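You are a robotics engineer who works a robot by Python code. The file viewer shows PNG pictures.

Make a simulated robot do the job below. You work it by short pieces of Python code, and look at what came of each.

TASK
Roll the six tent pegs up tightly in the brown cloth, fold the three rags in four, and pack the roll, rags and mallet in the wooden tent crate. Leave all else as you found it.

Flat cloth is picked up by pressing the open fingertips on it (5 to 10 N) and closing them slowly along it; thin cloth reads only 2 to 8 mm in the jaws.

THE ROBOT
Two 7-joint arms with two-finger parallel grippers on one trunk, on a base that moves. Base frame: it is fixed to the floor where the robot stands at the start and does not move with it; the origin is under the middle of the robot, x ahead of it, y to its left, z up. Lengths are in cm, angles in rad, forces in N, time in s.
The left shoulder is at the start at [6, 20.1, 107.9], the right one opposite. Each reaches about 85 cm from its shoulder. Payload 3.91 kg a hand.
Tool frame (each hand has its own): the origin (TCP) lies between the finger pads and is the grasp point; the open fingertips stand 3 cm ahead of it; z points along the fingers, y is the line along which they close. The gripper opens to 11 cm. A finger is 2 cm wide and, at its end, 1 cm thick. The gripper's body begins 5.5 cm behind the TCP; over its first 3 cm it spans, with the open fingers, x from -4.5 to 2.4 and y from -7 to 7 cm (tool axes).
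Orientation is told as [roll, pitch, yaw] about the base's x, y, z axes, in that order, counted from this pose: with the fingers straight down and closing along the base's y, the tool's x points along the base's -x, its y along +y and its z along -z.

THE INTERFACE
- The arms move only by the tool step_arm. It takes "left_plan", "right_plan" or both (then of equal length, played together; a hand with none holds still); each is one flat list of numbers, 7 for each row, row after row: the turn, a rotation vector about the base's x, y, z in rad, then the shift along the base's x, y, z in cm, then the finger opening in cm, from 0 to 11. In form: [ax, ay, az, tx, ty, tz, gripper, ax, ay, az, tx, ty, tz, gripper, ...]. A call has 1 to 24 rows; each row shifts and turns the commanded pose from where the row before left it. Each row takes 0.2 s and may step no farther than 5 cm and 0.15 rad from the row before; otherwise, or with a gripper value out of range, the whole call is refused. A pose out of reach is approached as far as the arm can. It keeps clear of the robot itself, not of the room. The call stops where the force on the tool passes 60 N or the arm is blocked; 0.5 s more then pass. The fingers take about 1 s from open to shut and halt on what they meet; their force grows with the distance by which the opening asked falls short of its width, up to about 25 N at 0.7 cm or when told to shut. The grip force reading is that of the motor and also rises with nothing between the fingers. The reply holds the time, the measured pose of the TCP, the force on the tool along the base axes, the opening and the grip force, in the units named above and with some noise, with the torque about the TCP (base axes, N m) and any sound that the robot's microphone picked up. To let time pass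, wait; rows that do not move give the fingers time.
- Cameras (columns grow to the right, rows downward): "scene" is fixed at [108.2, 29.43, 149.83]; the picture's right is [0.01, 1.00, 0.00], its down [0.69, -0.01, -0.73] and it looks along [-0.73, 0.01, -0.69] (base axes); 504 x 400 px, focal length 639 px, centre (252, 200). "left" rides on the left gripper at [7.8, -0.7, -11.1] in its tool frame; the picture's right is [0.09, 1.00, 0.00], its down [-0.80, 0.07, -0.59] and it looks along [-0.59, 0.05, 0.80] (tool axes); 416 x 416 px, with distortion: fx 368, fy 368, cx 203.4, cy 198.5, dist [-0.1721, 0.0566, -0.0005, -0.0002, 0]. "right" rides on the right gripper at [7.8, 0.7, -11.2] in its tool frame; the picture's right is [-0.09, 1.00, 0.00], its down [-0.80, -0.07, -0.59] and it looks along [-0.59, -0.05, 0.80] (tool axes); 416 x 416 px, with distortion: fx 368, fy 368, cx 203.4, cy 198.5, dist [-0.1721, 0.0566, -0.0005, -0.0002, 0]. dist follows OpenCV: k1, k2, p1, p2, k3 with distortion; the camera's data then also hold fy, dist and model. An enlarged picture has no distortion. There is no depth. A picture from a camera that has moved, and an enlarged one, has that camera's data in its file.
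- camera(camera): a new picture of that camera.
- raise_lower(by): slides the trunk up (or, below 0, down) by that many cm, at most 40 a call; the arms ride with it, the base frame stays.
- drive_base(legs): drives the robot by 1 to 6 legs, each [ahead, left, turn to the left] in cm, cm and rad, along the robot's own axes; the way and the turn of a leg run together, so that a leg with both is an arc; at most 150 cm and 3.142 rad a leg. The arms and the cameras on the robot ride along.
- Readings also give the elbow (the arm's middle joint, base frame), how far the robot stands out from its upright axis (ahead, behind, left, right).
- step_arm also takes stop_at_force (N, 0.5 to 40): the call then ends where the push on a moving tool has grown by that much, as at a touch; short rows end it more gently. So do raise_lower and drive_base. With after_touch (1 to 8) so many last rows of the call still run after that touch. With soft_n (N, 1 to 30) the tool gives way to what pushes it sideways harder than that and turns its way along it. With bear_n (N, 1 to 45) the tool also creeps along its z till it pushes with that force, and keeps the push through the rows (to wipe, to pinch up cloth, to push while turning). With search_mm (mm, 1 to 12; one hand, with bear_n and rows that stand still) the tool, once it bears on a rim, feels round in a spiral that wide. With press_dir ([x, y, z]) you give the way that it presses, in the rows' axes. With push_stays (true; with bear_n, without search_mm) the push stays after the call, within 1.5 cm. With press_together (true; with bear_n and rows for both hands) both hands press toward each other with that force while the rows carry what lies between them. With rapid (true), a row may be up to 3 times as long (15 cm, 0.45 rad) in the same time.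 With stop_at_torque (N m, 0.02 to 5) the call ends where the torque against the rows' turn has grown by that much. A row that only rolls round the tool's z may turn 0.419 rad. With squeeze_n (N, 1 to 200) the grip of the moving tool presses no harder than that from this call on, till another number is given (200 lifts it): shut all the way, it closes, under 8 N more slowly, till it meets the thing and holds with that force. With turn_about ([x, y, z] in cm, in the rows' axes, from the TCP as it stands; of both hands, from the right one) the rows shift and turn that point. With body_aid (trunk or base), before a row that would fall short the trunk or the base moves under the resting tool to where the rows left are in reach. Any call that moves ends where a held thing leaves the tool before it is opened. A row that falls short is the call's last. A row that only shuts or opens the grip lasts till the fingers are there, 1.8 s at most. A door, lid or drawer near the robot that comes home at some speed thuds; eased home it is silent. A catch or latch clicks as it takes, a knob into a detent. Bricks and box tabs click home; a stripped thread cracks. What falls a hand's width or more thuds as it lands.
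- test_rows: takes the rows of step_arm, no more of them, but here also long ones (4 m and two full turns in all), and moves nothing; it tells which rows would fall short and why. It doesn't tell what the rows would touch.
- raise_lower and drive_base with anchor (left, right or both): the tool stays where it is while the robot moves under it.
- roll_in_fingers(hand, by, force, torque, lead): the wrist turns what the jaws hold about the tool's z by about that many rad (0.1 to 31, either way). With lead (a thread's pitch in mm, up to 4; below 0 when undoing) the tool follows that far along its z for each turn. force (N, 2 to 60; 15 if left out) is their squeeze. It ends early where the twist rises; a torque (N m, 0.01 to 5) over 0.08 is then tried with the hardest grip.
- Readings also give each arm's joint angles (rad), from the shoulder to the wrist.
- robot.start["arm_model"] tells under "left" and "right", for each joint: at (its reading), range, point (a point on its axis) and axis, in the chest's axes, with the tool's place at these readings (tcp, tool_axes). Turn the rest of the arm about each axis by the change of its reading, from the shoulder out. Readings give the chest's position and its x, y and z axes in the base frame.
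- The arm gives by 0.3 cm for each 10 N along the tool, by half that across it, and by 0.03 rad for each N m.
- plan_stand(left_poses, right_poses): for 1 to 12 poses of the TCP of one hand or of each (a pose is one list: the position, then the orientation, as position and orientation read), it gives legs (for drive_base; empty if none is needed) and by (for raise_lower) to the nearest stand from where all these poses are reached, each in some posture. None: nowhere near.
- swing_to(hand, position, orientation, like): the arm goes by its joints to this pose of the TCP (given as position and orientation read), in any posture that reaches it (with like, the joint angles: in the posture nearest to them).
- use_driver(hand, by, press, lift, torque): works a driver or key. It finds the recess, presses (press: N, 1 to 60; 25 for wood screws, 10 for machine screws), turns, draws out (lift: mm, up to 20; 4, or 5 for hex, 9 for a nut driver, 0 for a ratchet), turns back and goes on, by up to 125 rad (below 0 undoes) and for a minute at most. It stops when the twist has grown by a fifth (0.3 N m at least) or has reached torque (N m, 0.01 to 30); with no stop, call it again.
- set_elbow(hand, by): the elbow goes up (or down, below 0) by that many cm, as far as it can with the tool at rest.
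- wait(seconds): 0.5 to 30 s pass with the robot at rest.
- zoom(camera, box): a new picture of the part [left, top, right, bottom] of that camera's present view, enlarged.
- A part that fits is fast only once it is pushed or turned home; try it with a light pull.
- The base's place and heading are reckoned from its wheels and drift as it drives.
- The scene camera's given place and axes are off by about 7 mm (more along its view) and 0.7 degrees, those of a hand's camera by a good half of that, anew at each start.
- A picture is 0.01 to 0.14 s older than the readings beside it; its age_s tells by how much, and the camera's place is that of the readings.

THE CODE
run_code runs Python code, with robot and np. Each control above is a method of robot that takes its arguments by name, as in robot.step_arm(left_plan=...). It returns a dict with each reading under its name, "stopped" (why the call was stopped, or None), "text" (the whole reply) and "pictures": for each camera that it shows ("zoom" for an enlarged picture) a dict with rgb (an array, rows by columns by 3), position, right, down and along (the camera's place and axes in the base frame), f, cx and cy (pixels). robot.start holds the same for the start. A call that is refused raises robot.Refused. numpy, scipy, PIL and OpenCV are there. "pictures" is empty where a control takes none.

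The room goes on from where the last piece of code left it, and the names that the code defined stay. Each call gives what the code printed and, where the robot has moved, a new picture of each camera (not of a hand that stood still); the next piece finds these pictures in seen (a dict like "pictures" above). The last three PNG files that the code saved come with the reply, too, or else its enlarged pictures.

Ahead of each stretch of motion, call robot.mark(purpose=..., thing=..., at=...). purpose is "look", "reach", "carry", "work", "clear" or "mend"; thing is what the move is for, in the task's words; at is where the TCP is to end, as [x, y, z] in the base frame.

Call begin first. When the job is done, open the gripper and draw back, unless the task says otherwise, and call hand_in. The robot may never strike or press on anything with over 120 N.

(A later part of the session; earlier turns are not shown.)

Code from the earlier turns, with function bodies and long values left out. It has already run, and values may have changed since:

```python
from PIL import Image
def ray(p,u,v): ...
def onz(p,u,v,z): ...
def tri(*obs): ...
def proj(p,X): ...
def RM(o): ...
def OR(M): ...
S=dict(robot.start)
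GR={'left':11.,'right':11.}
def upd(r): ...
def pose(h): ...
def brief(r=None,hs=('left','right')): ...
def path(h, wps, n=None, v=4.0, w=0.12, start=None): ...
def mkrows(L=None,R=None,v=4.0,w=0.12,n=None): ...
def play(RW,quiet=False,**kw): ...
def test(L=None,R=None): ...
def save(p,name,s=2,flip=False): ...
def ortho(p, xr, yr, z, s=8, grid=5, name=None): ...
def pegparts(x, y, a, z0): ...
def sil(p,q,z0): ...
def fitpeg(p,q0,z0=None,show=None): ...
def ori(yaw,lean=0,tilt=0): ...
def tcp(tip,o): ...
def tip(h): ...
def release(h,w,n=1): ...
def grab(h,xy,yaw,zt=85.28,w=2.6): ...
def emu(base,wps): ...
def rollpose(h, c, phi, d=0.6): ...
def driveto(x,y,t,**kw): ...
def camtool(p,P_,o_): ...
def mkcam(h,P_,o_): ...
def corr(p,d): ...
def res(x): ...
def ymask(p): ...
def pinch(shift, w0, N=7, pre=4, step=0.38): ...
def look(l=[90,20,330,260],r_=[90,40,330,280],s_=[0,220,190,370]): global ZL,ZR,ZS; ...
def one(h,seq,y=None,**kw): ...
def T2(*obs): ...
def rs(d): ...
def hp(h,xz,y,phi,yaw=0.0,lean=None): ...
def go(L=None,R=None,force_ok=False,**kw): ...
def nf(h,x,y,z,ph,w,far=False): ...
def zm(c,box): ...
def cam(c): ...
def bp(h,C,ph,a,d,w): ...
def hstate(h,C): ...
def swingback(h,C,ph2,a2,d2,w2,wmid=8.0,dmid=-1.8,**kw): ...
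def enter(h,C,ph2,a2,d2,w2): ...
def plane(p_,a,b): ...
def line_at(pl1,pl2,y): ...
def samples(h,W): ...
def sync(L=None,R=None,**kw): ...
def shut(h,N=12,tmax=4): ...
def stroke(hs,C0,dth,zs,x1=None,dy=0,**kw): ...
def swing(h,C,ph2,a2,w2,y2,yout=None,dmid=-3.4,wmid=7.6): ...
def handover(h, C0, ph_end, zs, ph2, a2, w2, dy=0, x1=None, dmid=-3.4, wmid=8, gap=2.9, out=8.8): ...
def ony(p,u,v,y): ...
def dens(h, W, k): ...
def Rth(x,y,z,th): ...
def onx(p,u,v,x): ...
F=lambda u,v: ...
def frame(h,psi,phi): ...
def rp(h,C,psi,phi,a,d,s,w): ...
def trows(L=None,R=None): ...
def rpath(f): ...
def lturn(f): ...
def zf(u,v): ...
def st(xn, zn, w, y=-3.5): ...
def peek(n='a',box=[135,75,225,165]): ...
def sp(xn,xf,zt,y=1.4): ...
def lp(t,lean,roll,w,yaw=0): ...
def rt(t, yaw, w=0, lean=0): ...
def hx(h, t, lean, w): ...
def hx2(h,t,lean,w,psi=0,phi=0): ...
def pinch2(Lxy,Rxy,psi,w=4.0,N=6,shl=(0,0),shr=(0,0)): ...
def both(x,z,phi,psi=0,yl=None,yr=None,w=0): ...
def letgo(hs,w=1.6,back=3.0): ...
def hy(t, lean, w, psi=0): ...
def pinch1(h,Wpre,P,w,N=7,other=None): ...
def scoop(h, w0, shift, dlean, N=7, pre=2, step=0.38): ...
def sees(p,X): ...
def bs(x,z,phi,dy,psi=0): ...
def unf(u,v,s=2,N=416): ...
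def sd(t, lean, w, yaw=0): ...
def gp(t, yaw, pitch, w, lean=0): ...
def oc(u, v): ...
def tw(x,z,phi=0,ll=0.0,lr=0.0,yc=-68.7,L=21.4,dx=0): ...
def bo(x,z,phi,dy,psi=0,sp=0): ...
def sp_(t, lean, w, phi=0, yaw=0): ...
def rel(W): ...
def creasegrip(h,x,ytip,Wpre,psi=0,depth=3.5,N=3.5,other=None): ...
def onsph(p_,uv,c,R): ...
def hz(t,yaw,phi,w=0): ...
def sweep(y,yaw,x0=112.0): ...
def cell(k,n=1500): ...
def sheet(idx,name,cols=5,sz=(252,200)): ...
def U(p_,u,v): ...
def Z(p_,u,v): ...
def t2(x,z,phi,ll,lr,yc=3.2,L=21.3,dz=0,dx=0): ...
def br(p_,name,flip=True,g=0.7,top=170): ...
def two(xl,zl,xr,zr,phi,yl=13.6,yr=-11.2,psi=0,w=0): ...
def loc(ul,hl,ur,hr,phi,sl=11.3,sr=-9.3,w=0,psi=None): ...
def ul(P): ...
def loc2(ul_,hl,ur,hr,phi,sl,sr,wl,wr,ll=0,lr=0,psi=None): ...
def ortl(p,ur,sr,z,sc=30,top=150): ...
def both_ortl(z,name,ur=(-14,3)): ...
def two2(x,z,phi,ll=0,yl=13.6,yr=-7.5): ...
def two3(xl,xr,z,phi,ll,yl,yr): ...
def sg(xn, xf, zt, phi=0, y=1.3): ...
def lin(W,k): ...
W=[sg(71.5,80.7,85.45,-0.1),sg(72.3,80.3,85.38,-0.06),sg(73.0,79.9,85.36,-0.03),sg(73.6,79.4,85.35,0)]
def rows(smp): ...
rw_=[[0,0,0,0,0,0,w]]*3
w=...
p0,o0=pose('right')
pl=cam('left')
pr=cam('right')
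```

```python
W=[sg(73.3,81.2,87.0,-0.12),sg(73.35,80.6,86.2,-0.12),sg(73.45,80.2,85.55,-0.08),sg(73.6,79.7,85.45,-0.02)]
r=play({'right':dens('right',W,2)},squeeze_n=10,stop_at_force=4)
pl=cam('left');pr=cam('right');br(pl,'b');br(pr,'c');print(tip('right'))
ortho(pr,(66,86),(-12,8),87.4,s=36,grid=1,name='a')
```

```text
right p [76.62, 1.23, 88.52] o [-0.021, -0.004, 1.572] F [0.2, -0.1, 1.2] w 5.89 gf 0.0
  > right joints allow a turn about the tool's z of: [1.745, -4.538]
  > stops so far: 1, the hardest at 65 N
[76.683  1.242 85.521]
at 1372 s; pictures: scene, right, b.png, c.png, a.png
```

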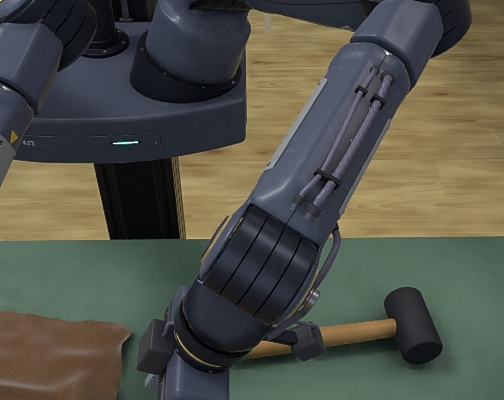

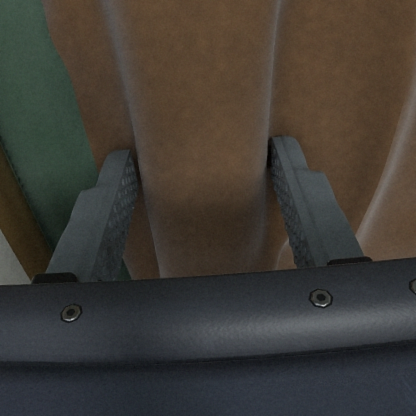

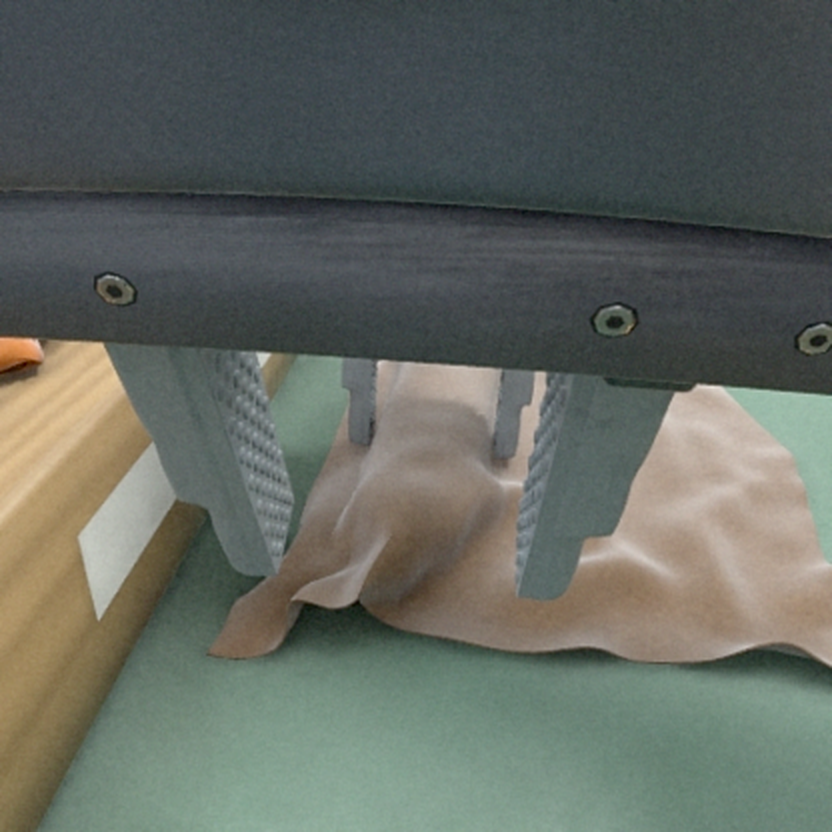

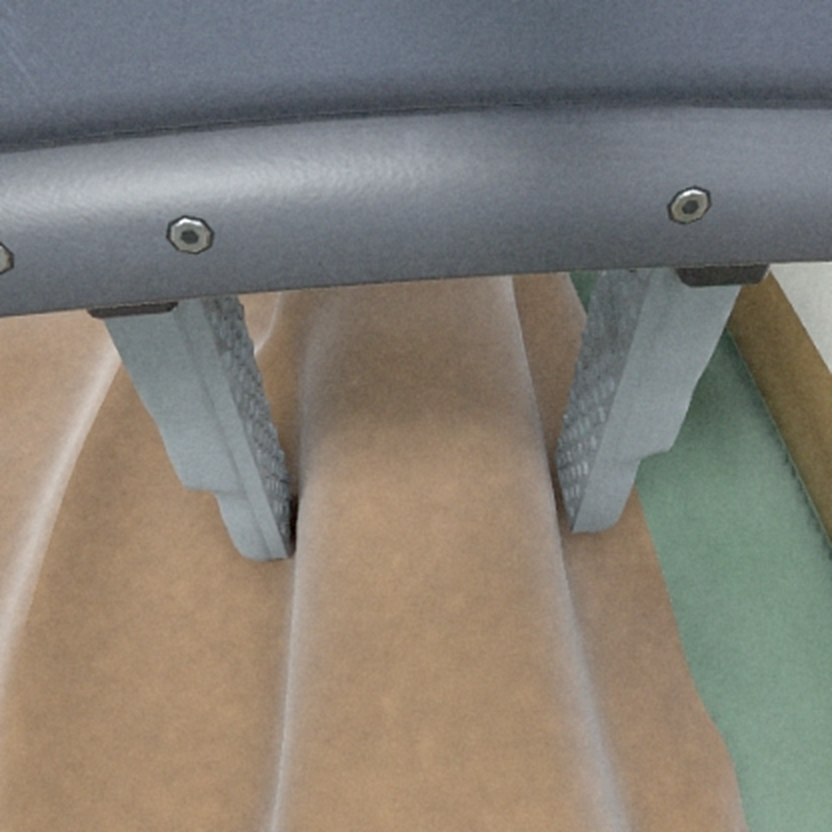

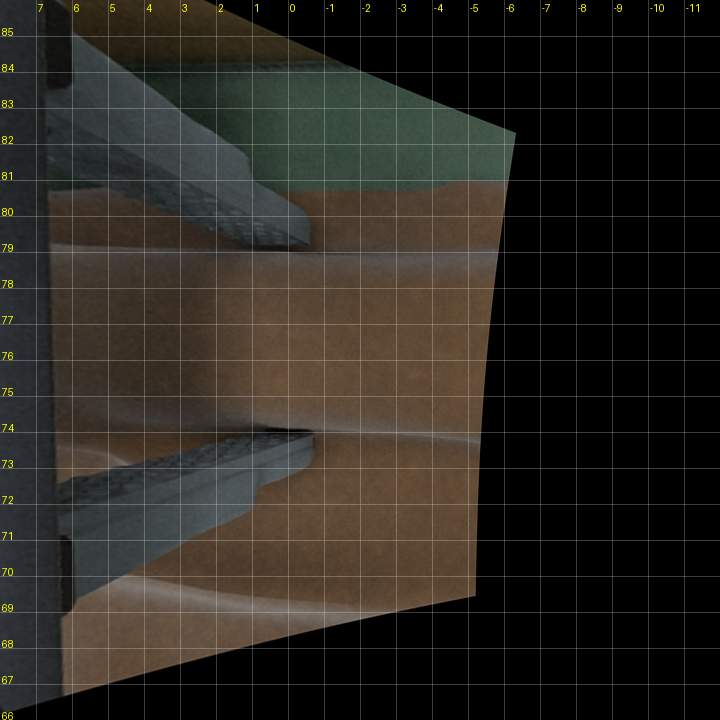

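```python
F0=np.array(upd(robot.wait(seconds=0.5))['right_contact_force']);M0=np.array(S['right_moment']);print(F0,M0)
r=play({'right':dens('right',[sg(73.8,79.35,85.37,0)],2)+[[0,0,0,0,0,0,5.2],[0,0,0,0,0,0,4.85],[0]*7]},squeeze_n=10)
r=upd(robot.wait(seconds=0.6));brief(r,('right',));print(S['right_moment'])
pl=cam('left');pr=cam('right');br(pl,'b');br(pr,'c');print(tip('right'))
ortho(pr,(66,86),(-12,8),87.4,s=36,grid=1,name='a')
```

```text
[-0.1 -0.3  0.6] [ 0.01 -0.03  0.01]
right p [76.61, 1.38, 88.5] o [-0.005, 0.005, 1.574] F [0.8, -0.1, 3.1] w 4.26 gf 9.1
  > right joints allow a turn about the tool's z of: [1.571, -4.538]
  > stops so far: 1, the hardest at 65 N
right p [76.61, 1.38, 88.5] o [-0.005, 0.005, 1.573] F [0.4, 0.1, 3.9] w 4.26 gf 9.6
  > stops so far: 1, the hardest at 65 N
[0.0, 0.04, -0.05]
[76.625  1.365 85.5  ]
at 1380 s; pictures: scene, right, b.png, c.png, a.png
```

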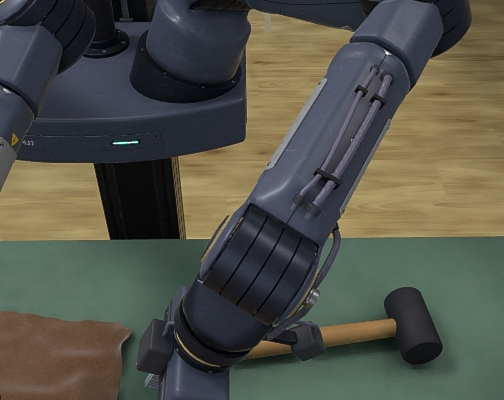

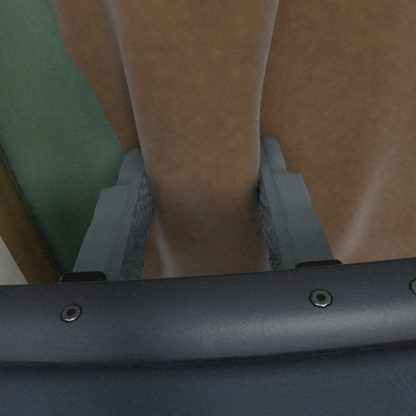

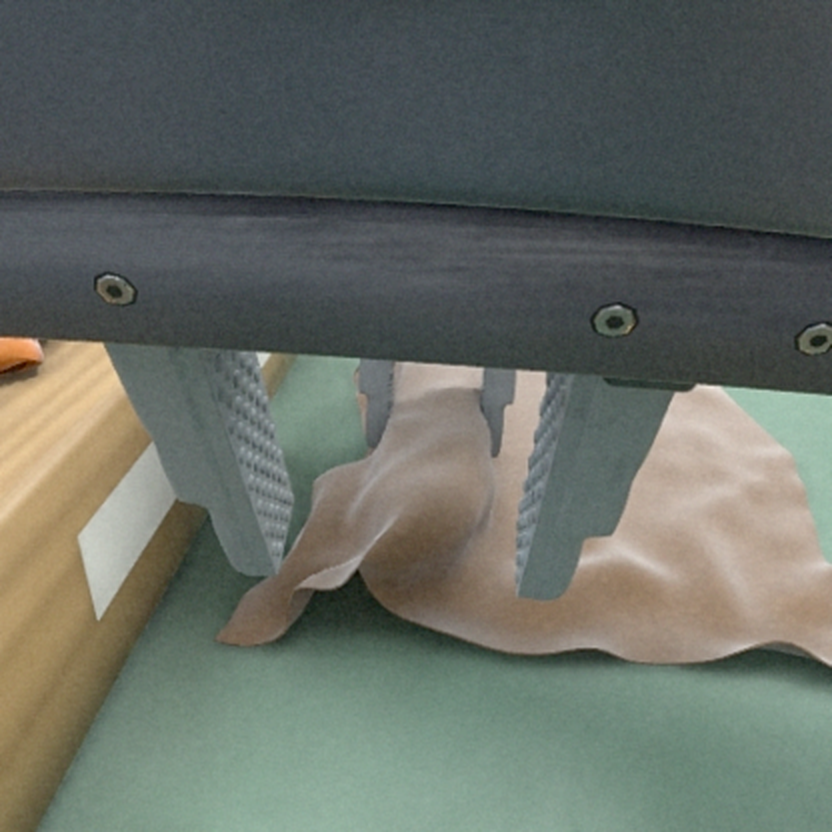

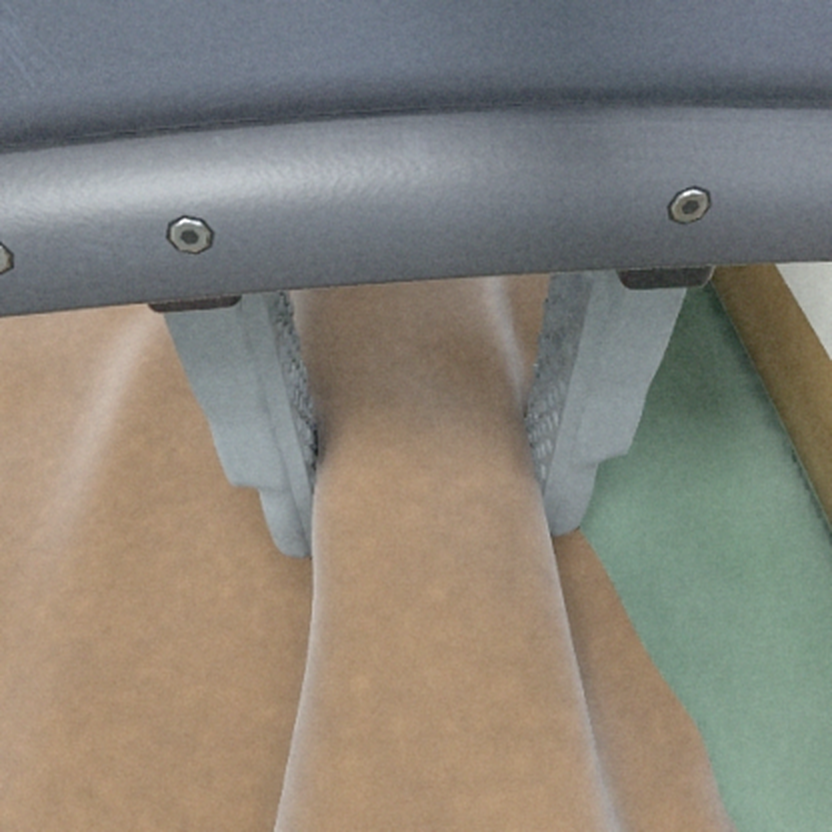

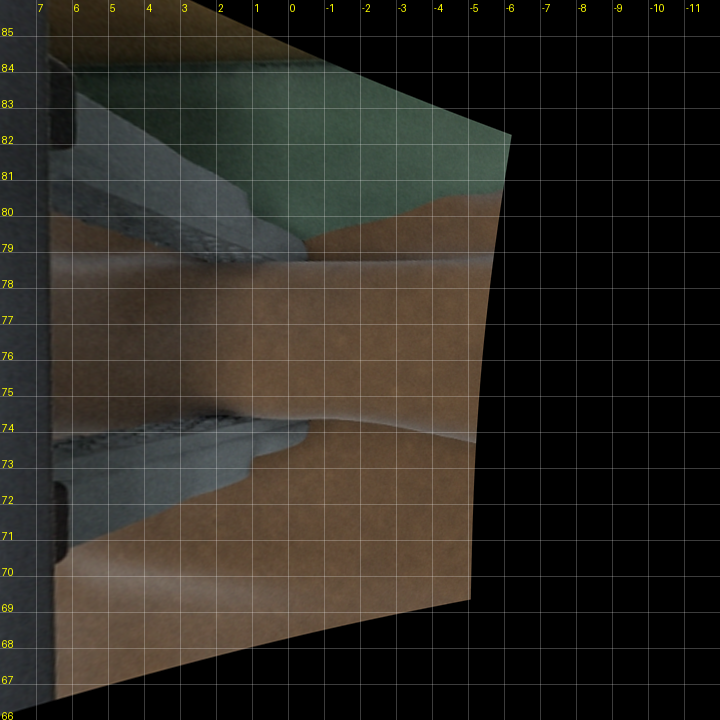

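```python
r=play({'right':[[0,0,0,0,0,0,4.9]]*2+[[0,0,0,0,0,-0.07,4.9]]*3+[[0,0,0,0,0,0,4.9]]*2},squeeze_n=10)
print(tip('right'),S['right_mean force'] if 'right_mean force' in S else None)
```

```text
right p [76.64, 1.32, 88.22] o [-0.002, 0.0, 1.573] F [0.4, 0.0, 1.4] w 4.76 gf 0.6
  > right joints allow a turn about the tool's z of: [1.571, -4.538]
  > stops so far: 1, the hardest at 65 N
[76.646  1.32  85.22 ] [0.35, 0.03, 1.09]
at 1382 s; pictures: scene, right
```

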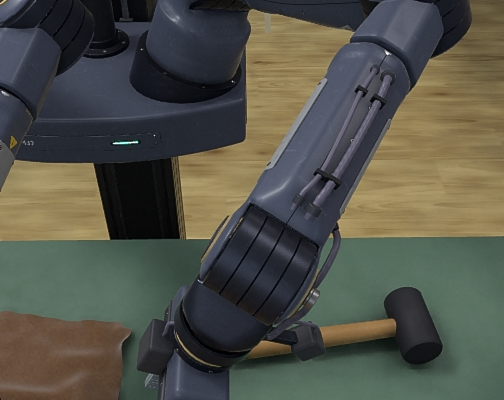

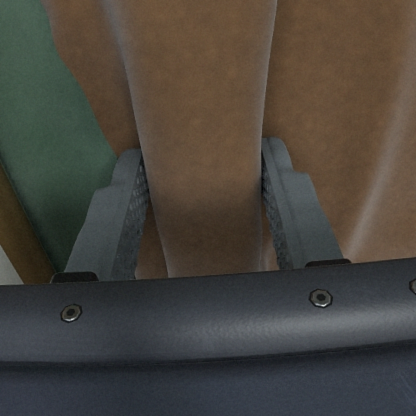

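```python
r=play({'right':[[0,0,0,0,0,0,4.45],[0]*7]},squeeze_n=10,quiet=True)
r=upd(robot.wait(seconds=0.5));brief(r,('right',));print(S['right_moment'],tip('right'))
if S['right_grasp_force']>7 and 4.0<S['right_gripper_width']<4.6:
    r=play({'right':[[0,0,0,0,0,0.25,0]]*3+[[0,0,0,0,0,0.4,0]]*3+[[0]*7]*3},squeeze_n=12)
    print(S['right_moment'],S['right_mean force'])
pl=cam('left');pr=cam('right');br(pl,'b');br(pr,'c');print(tip('right'))
```

```text
right p [76.55, 1.31, 88.2] o [-0.002, 0.003, 1.572] F [0.0, -0.2, 2.2] w 4.12 gf 9.5
  > stops so far: 1, the hardest at 65 N
[0.02, -0.02, 0.02] [76.556  1.301 85.2  ]
right p [76.56, 1.33, 90.15] o [-0.002, -0.002, 1.571] F [-0.5, 0.3, 0.7] w 2.58 gf 10.4
  > right joints allow a turn about the tool's z of: [1.745, -4.538]
  > stops so far: 1, the hardest at 65 N
[0.0, 0.01, 0.01] [-0.1, 0.05, 0.01]
[76.566  1.336 87.15 ]
at 1386 s; pictures: scene, right, b.png, c.png
```

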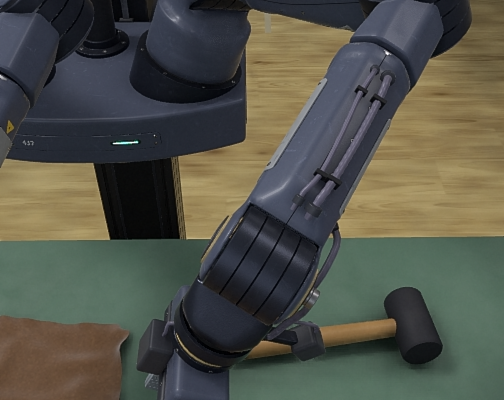

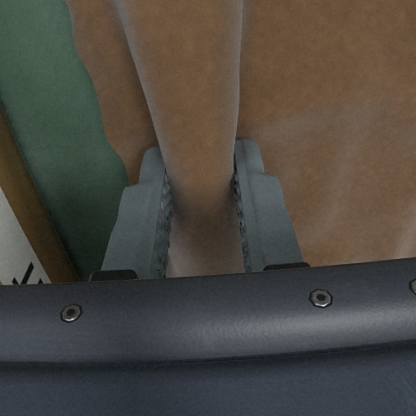

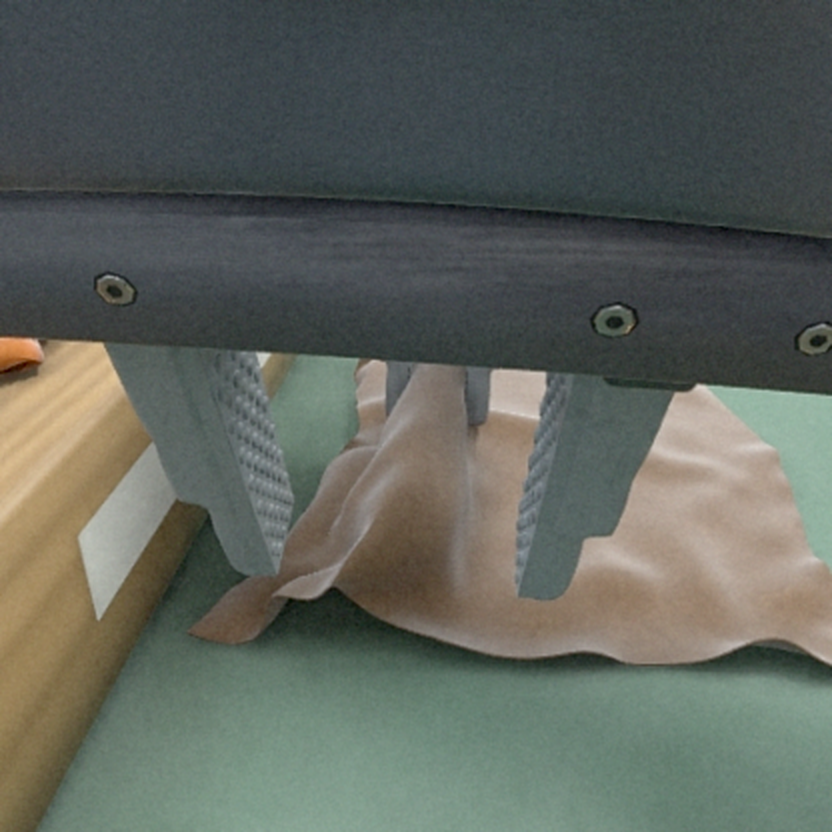

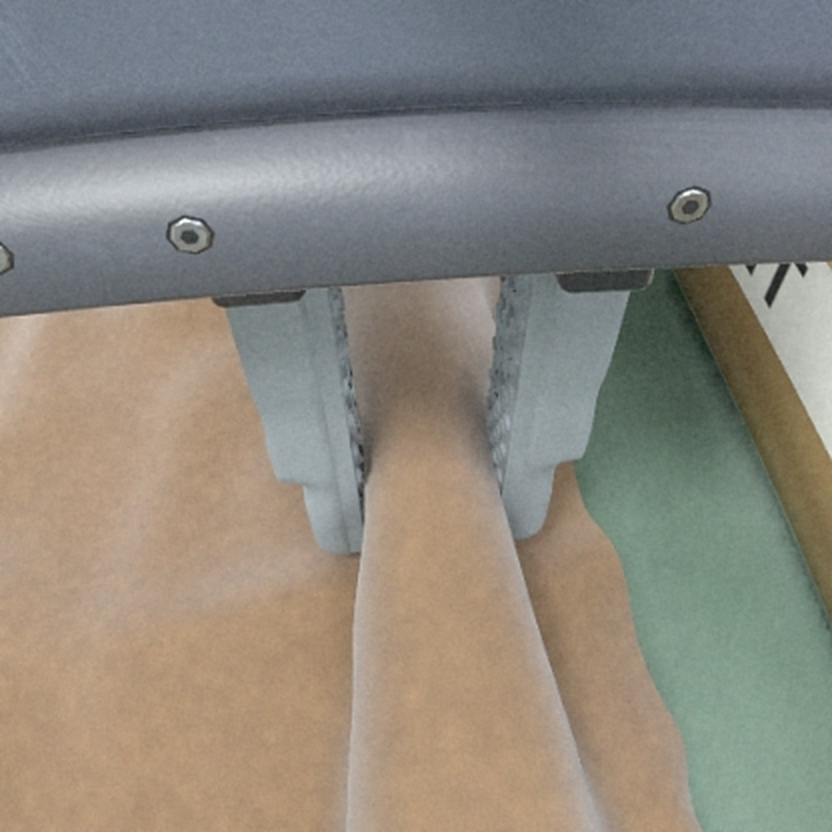

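```python
z1=zm('left',[130,90,290,250]);br(z1,'a',top=120)
z2=zm('right',[60,0,300,240]);br(z2,'b',top=150)
r=upd(robot.wait(seconds=1.0));brief(r);print(S['right_moment'])
ortho(pr,(66,86),(-12,8),86,s=36,grid=1,name='c')
```

```text
left p [76.46, 21.39, 95.77] o [0.003, -0.447, -1.569] F [0.4, 0.8, -1.3] w 4.99 gf 0.0
right p [76.56, 1.33, 90.15] o [-0.002, -0.002, 1.571] F [-0.2, 0.3, 1.3] w 2.58 gf 10.6
  > stops so far: 1, the hardest at 65 N
[0.01, 0.0, 0.01]
at 1387 s; pictures: scene, a.png, b.png, c.png
```

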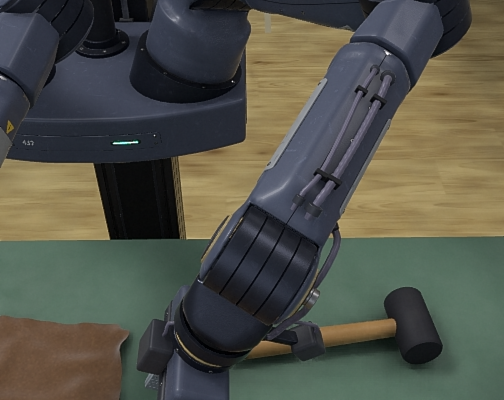

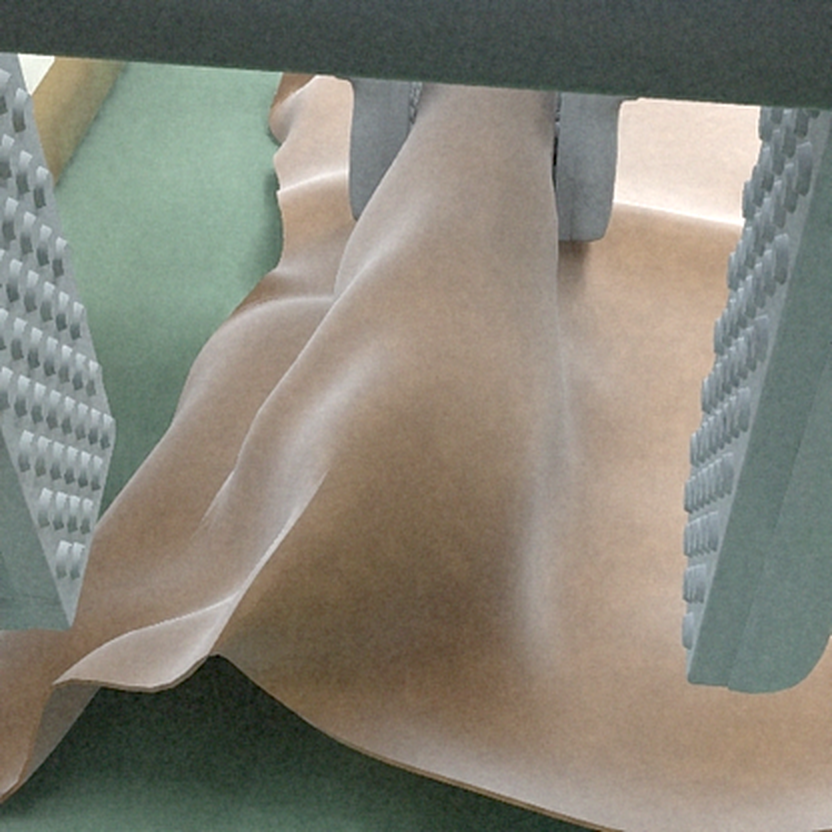

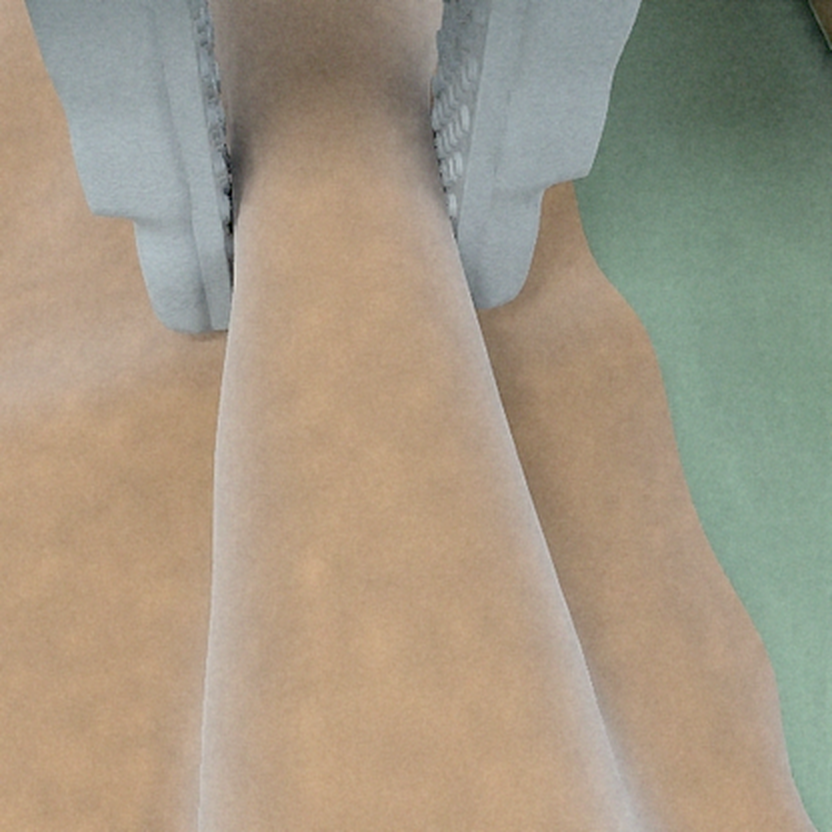

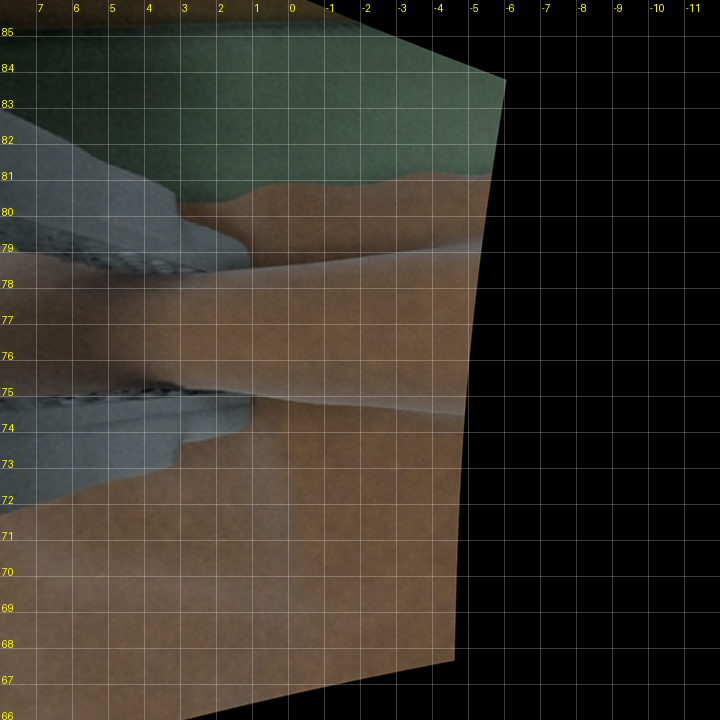

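```python
robot.mark(purpose='mend',thing='tent pegs',at=[73,1.3,99])
W=[hx2('right',(76.4,1.3,90.5),0,0),hx2('right',(75,1.3,93),0,0),hx2('right',(72.5,1.3,96),0,0)]
r=go(R=W,v=1.2)
pl=cam('left');pr=cam('right');br(pl,'b');br(pr,'c');print(tip('right'),S['right_moment'])
z1=zm('left',[130,90,290,250]);br(z1,'a',top=120)
```

```text
right p [75.16, 1.31, 95.63] o [0.0, 0.002, 1.571] F [-0.2, -0.1, -0.5] w 0.0 gf 1.7
STOPPED: stopped in row 6 (right hand): the held thing left the tool; the commanded pose is now the measured one
  > right joints allow a turn about the tool's z of: [1.745, -4.538]
  > stops so far: 1, the hardest at 65 N
  > stopped in row 6 (right hand): the held thing left the tool; the commanded pose is now the measured one
[75.16   1.304 92.63 ] [0.0, -0.03, 0.01]
at 1388 s; pictures: scene, right, b.png, c.png, a.png
```

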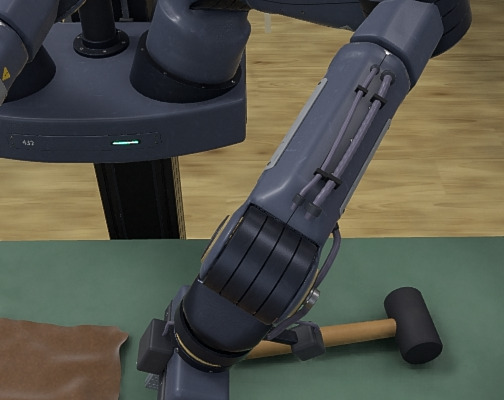

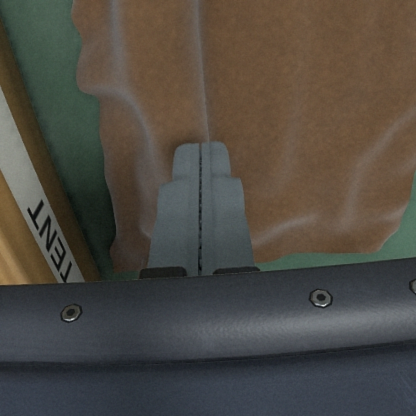

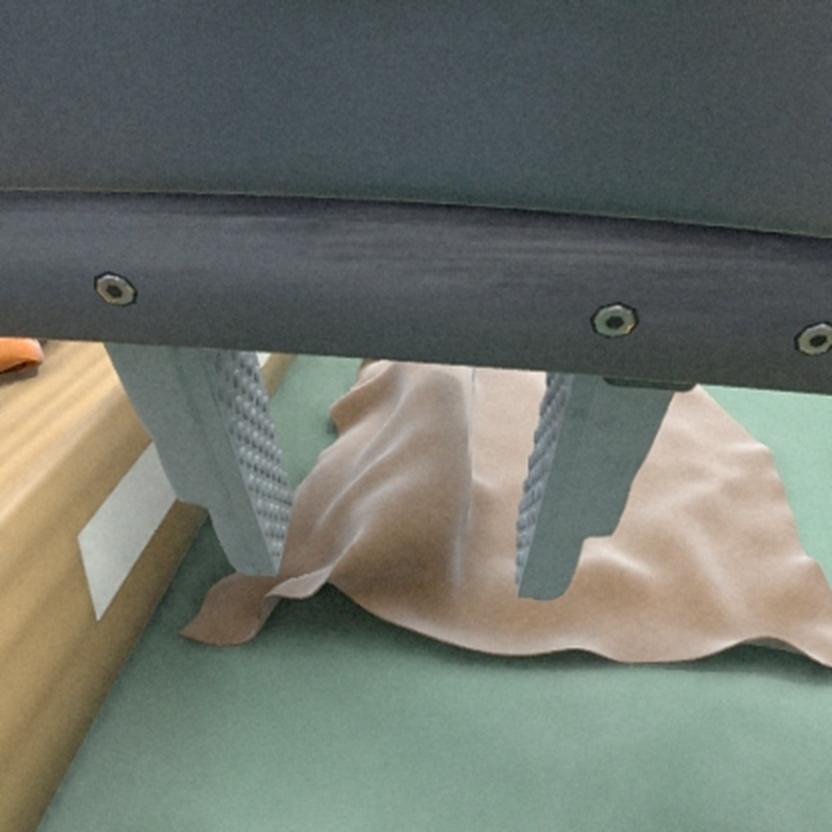

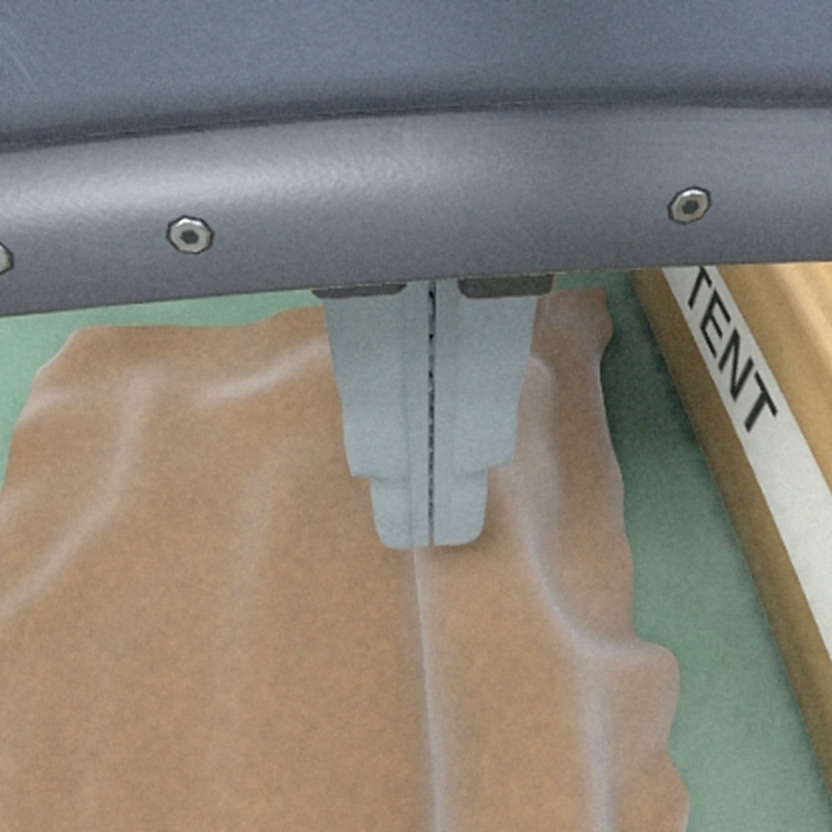

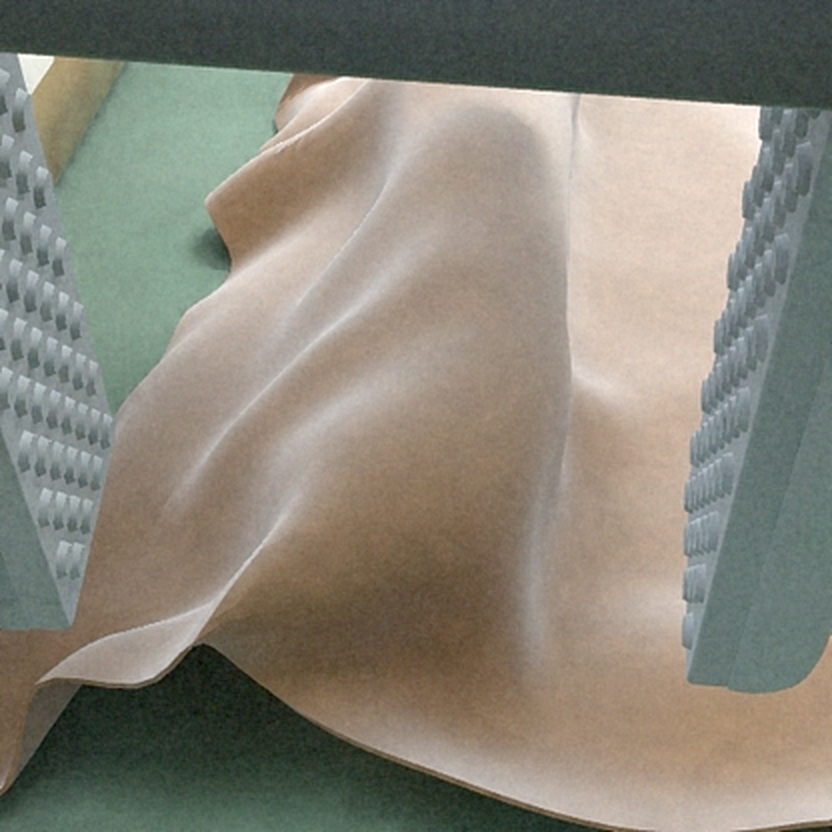

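```python
ps=cam('scene')
ortho(ps,(44,72),(-6,26),85.2,s=24,grid=2,name='a')
ortho(pl,(52,88),(-18,20),85.2,s=20,grid=2,name='b')
WL=[hx2('left',(68,14,93),0.1,0),hx2('left',(62.5,10,89),0,0),hx2('left',(62.5,10,85.6),0,0),hx2('left',(47,10,85.6),0,0)]
WR=[hx2('right',(68,-5,93),0,0),hx2('right',(62.5,-9,89),0,0),hx2('right',(62.5,-9,85.6),0,0),hx2('right',(47,-9,85.6),0,0)]
t=test(WL,WR)
print(S['robot x, y, heading'],S.get('stands out'))
```

```text
every row is in reach
[17.01, 6.92, -0.005] [65.0, 29.0, 47.0, 30.0]
at 1388 s; pictures: scene, a.png, b.png
```

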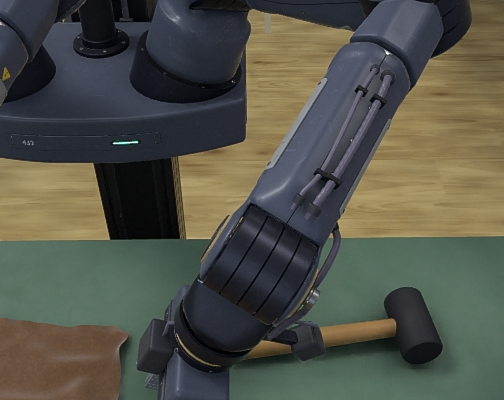

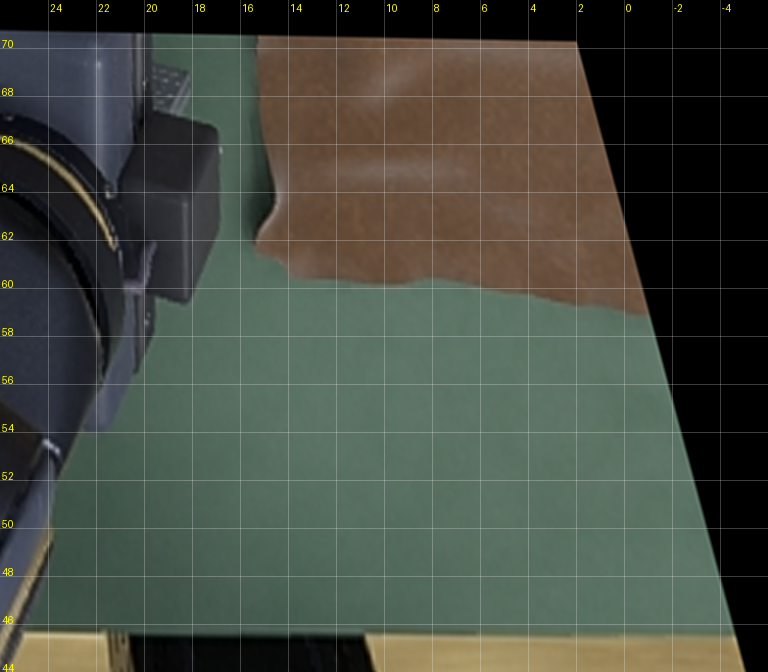

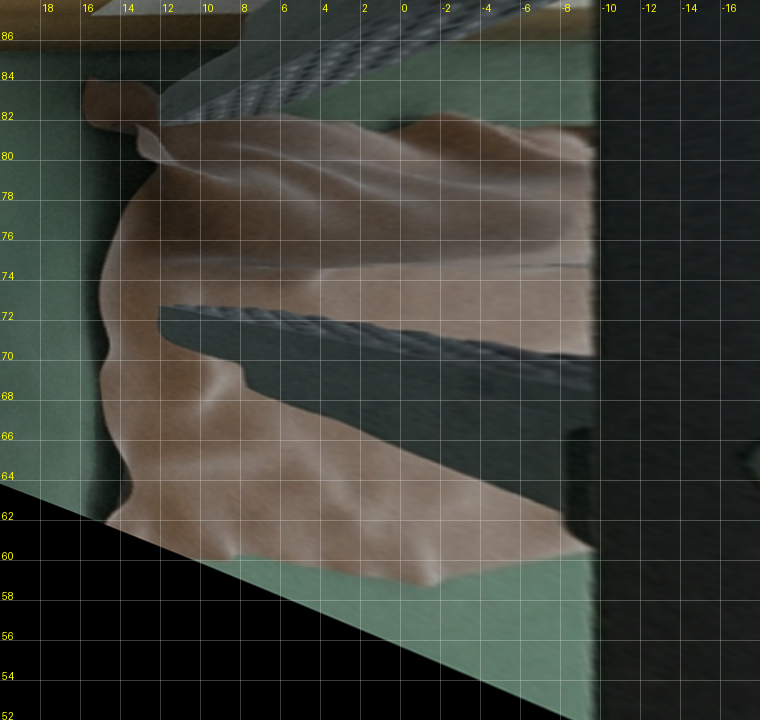

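```python
robot.mark(purpose='mend',thing='brown cloth',at=[47.3,-9,88.2])
WL=[hx2('left',(69,15,92.5),0.15,0),hx2('left',(64.2,10.5,88.5),0,0),hx2('left',(64.2,10.5,85.8),0,0)]
WR=[hx2('right',(69,-4,92),0,0),hx2('right',(64.2,-9,88.5),0,0),hx2('right',(64.2,-9,85.8),0,0)]
r=go(WL,WR,v=3,quiet=True,squeeze_n=200)
r=go([hx2('left',(64.2,10.5,85.15),0,0)],[hx2('right',(64.2,-9,85.15),0,0)],v=0.35,stop_at_force=2.5)
pl=cam('left');pr=cam('right')
a=ortho(pl,(52,76),(2,22),85.2,s=20,grid=2);b=ortho(pr,(52,76),(-20,0),85.2,s=20,grid=2)
Image.fromarray(np.hstack([np.array(a),np.array(b)])).save('a.png')
```

```text
left p [64.2, 10.5, 88.19] o [0.002, -0.002, -1.572] F [0.5, 0.6, 0.3] w 0.0 gf 17.3
right p [64.25, -8.97, 88.14] o [0.002, 0.002, 1.571] F [0.2, 0.0, 0.0] w 0.0 gf 19.1
  > left joints allow a turn about the tool's z of: [2.618, -4.189]
  > right joints allow a turn about the tool's z of: [2.269, -4.363]
  > stops so far: 1, the hardest at 65 N
at 1391 s; pictures: scene, right, left, a.png
```

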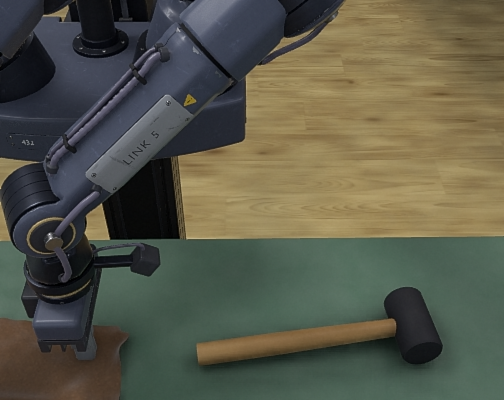

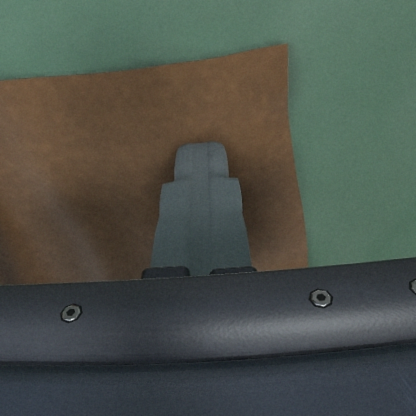

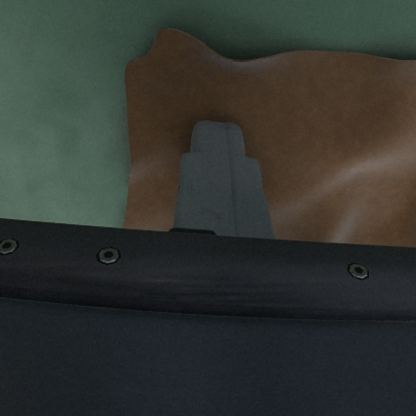

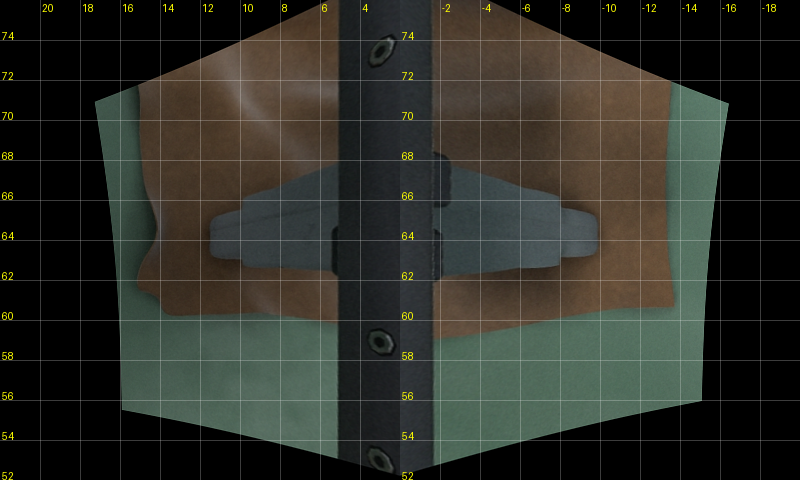

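```python
rw_=[[0]*7]*3+[[0,0,0,-0.6,0,0,0]]*2+[[0,0,0,-0.9,0,0,0]]*17
r=play({'left':rw_,'right':rw_},bear_n=3)
pl=cam('left');pr=cam('right')
a=ortho(pl,(38,62),(2,22),85.2,s=20,grid=2);b=ortho(pr,(38,62),(-20,0),85.2,s=20,grid=2)
Image.fromarray(np.hstack([np.array(a),np.array(b)])).save('a.png')
```

```text
left p [47.7, 10.51, 88.13] o [0.002, -0.002, -1.574] F [1.0, 0.6, 2.0] w 0.0 gf 18.0
right p [47.77, -9.01, 88.11] o [-0.004, -0.005, 1.571] F [1.1, 0.3, 4.9] w 0.0 gf 19.9
  > left joints allow a turn about the tool's z of: [3.142, -2.967]
  > right joints allow a turn about the tool's z of: [2.618, -3.316]
  > stops so far: 1, the hardest at 65 N
at 1396 s; pictures: scene, right, left, a.png
```

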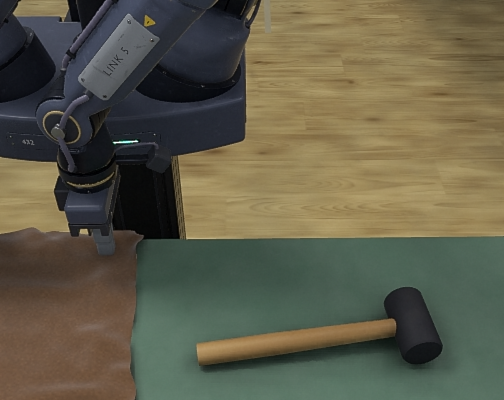

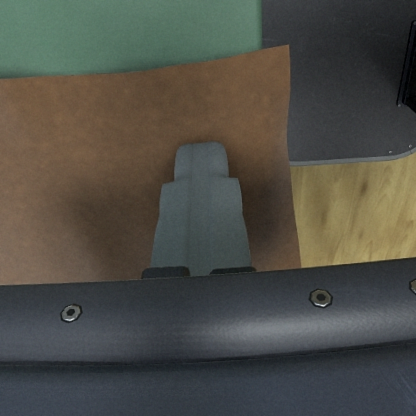

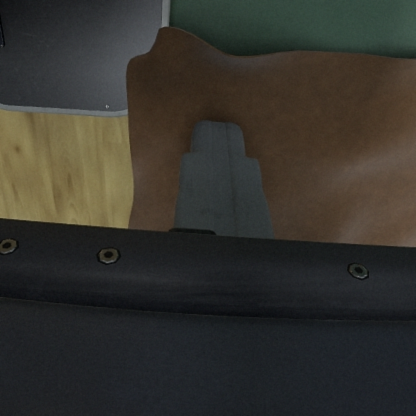

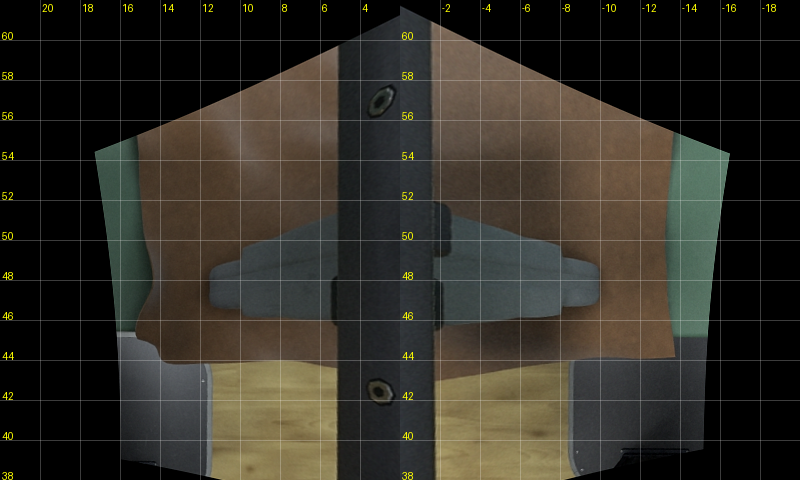

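```python
robot.mark(purpose='reach',thing='tent pegs',at=[75,-3,101])
WL=[hx2('left',(48,10.7,88),0,0),hx2('left',(58,16,95),0.15,4),hx2('left',(73.5,21,96),0.35,9)]
WR=[hx2('right',(48,-9,88),0,0),hx2('right',(58,-7,95),0,4),hx2('right',(74.5,-4,98),0,9)]
t=test(WL,WR)
if 'every row is in reach' in t['text']:
    r=go(WL,WR,v=3.5)
pl=cam('left');pr=cam('right');br(pl,'b');br(pr,'c')
ortho(pr,(62,88),(-16,18),85.8,s=26,grid=2,name='a')
```

```text
every row is in reach
left p [73.53, 22.05, 98.7] o [-0.007, -0.349, -1.569] F [0.0, 0.7, -1.4] w 8.99 gf 0.1
right p [74.5, -3.93, 100.87] o [0.007, 0.005, 1.571] F [0.3, -0.3, -0.3] w 9.02 gf 0.1
  > left joints allow a turn about the tool's z of: [2.094, -5.061]
  > right joints allow a turn about the tool's z of: [1.745, -4.538]
  > stops so far: 1, the hardest at 65 N
at 1398 s; pictures: scene, right, left, b.png, c.png, a.png
```

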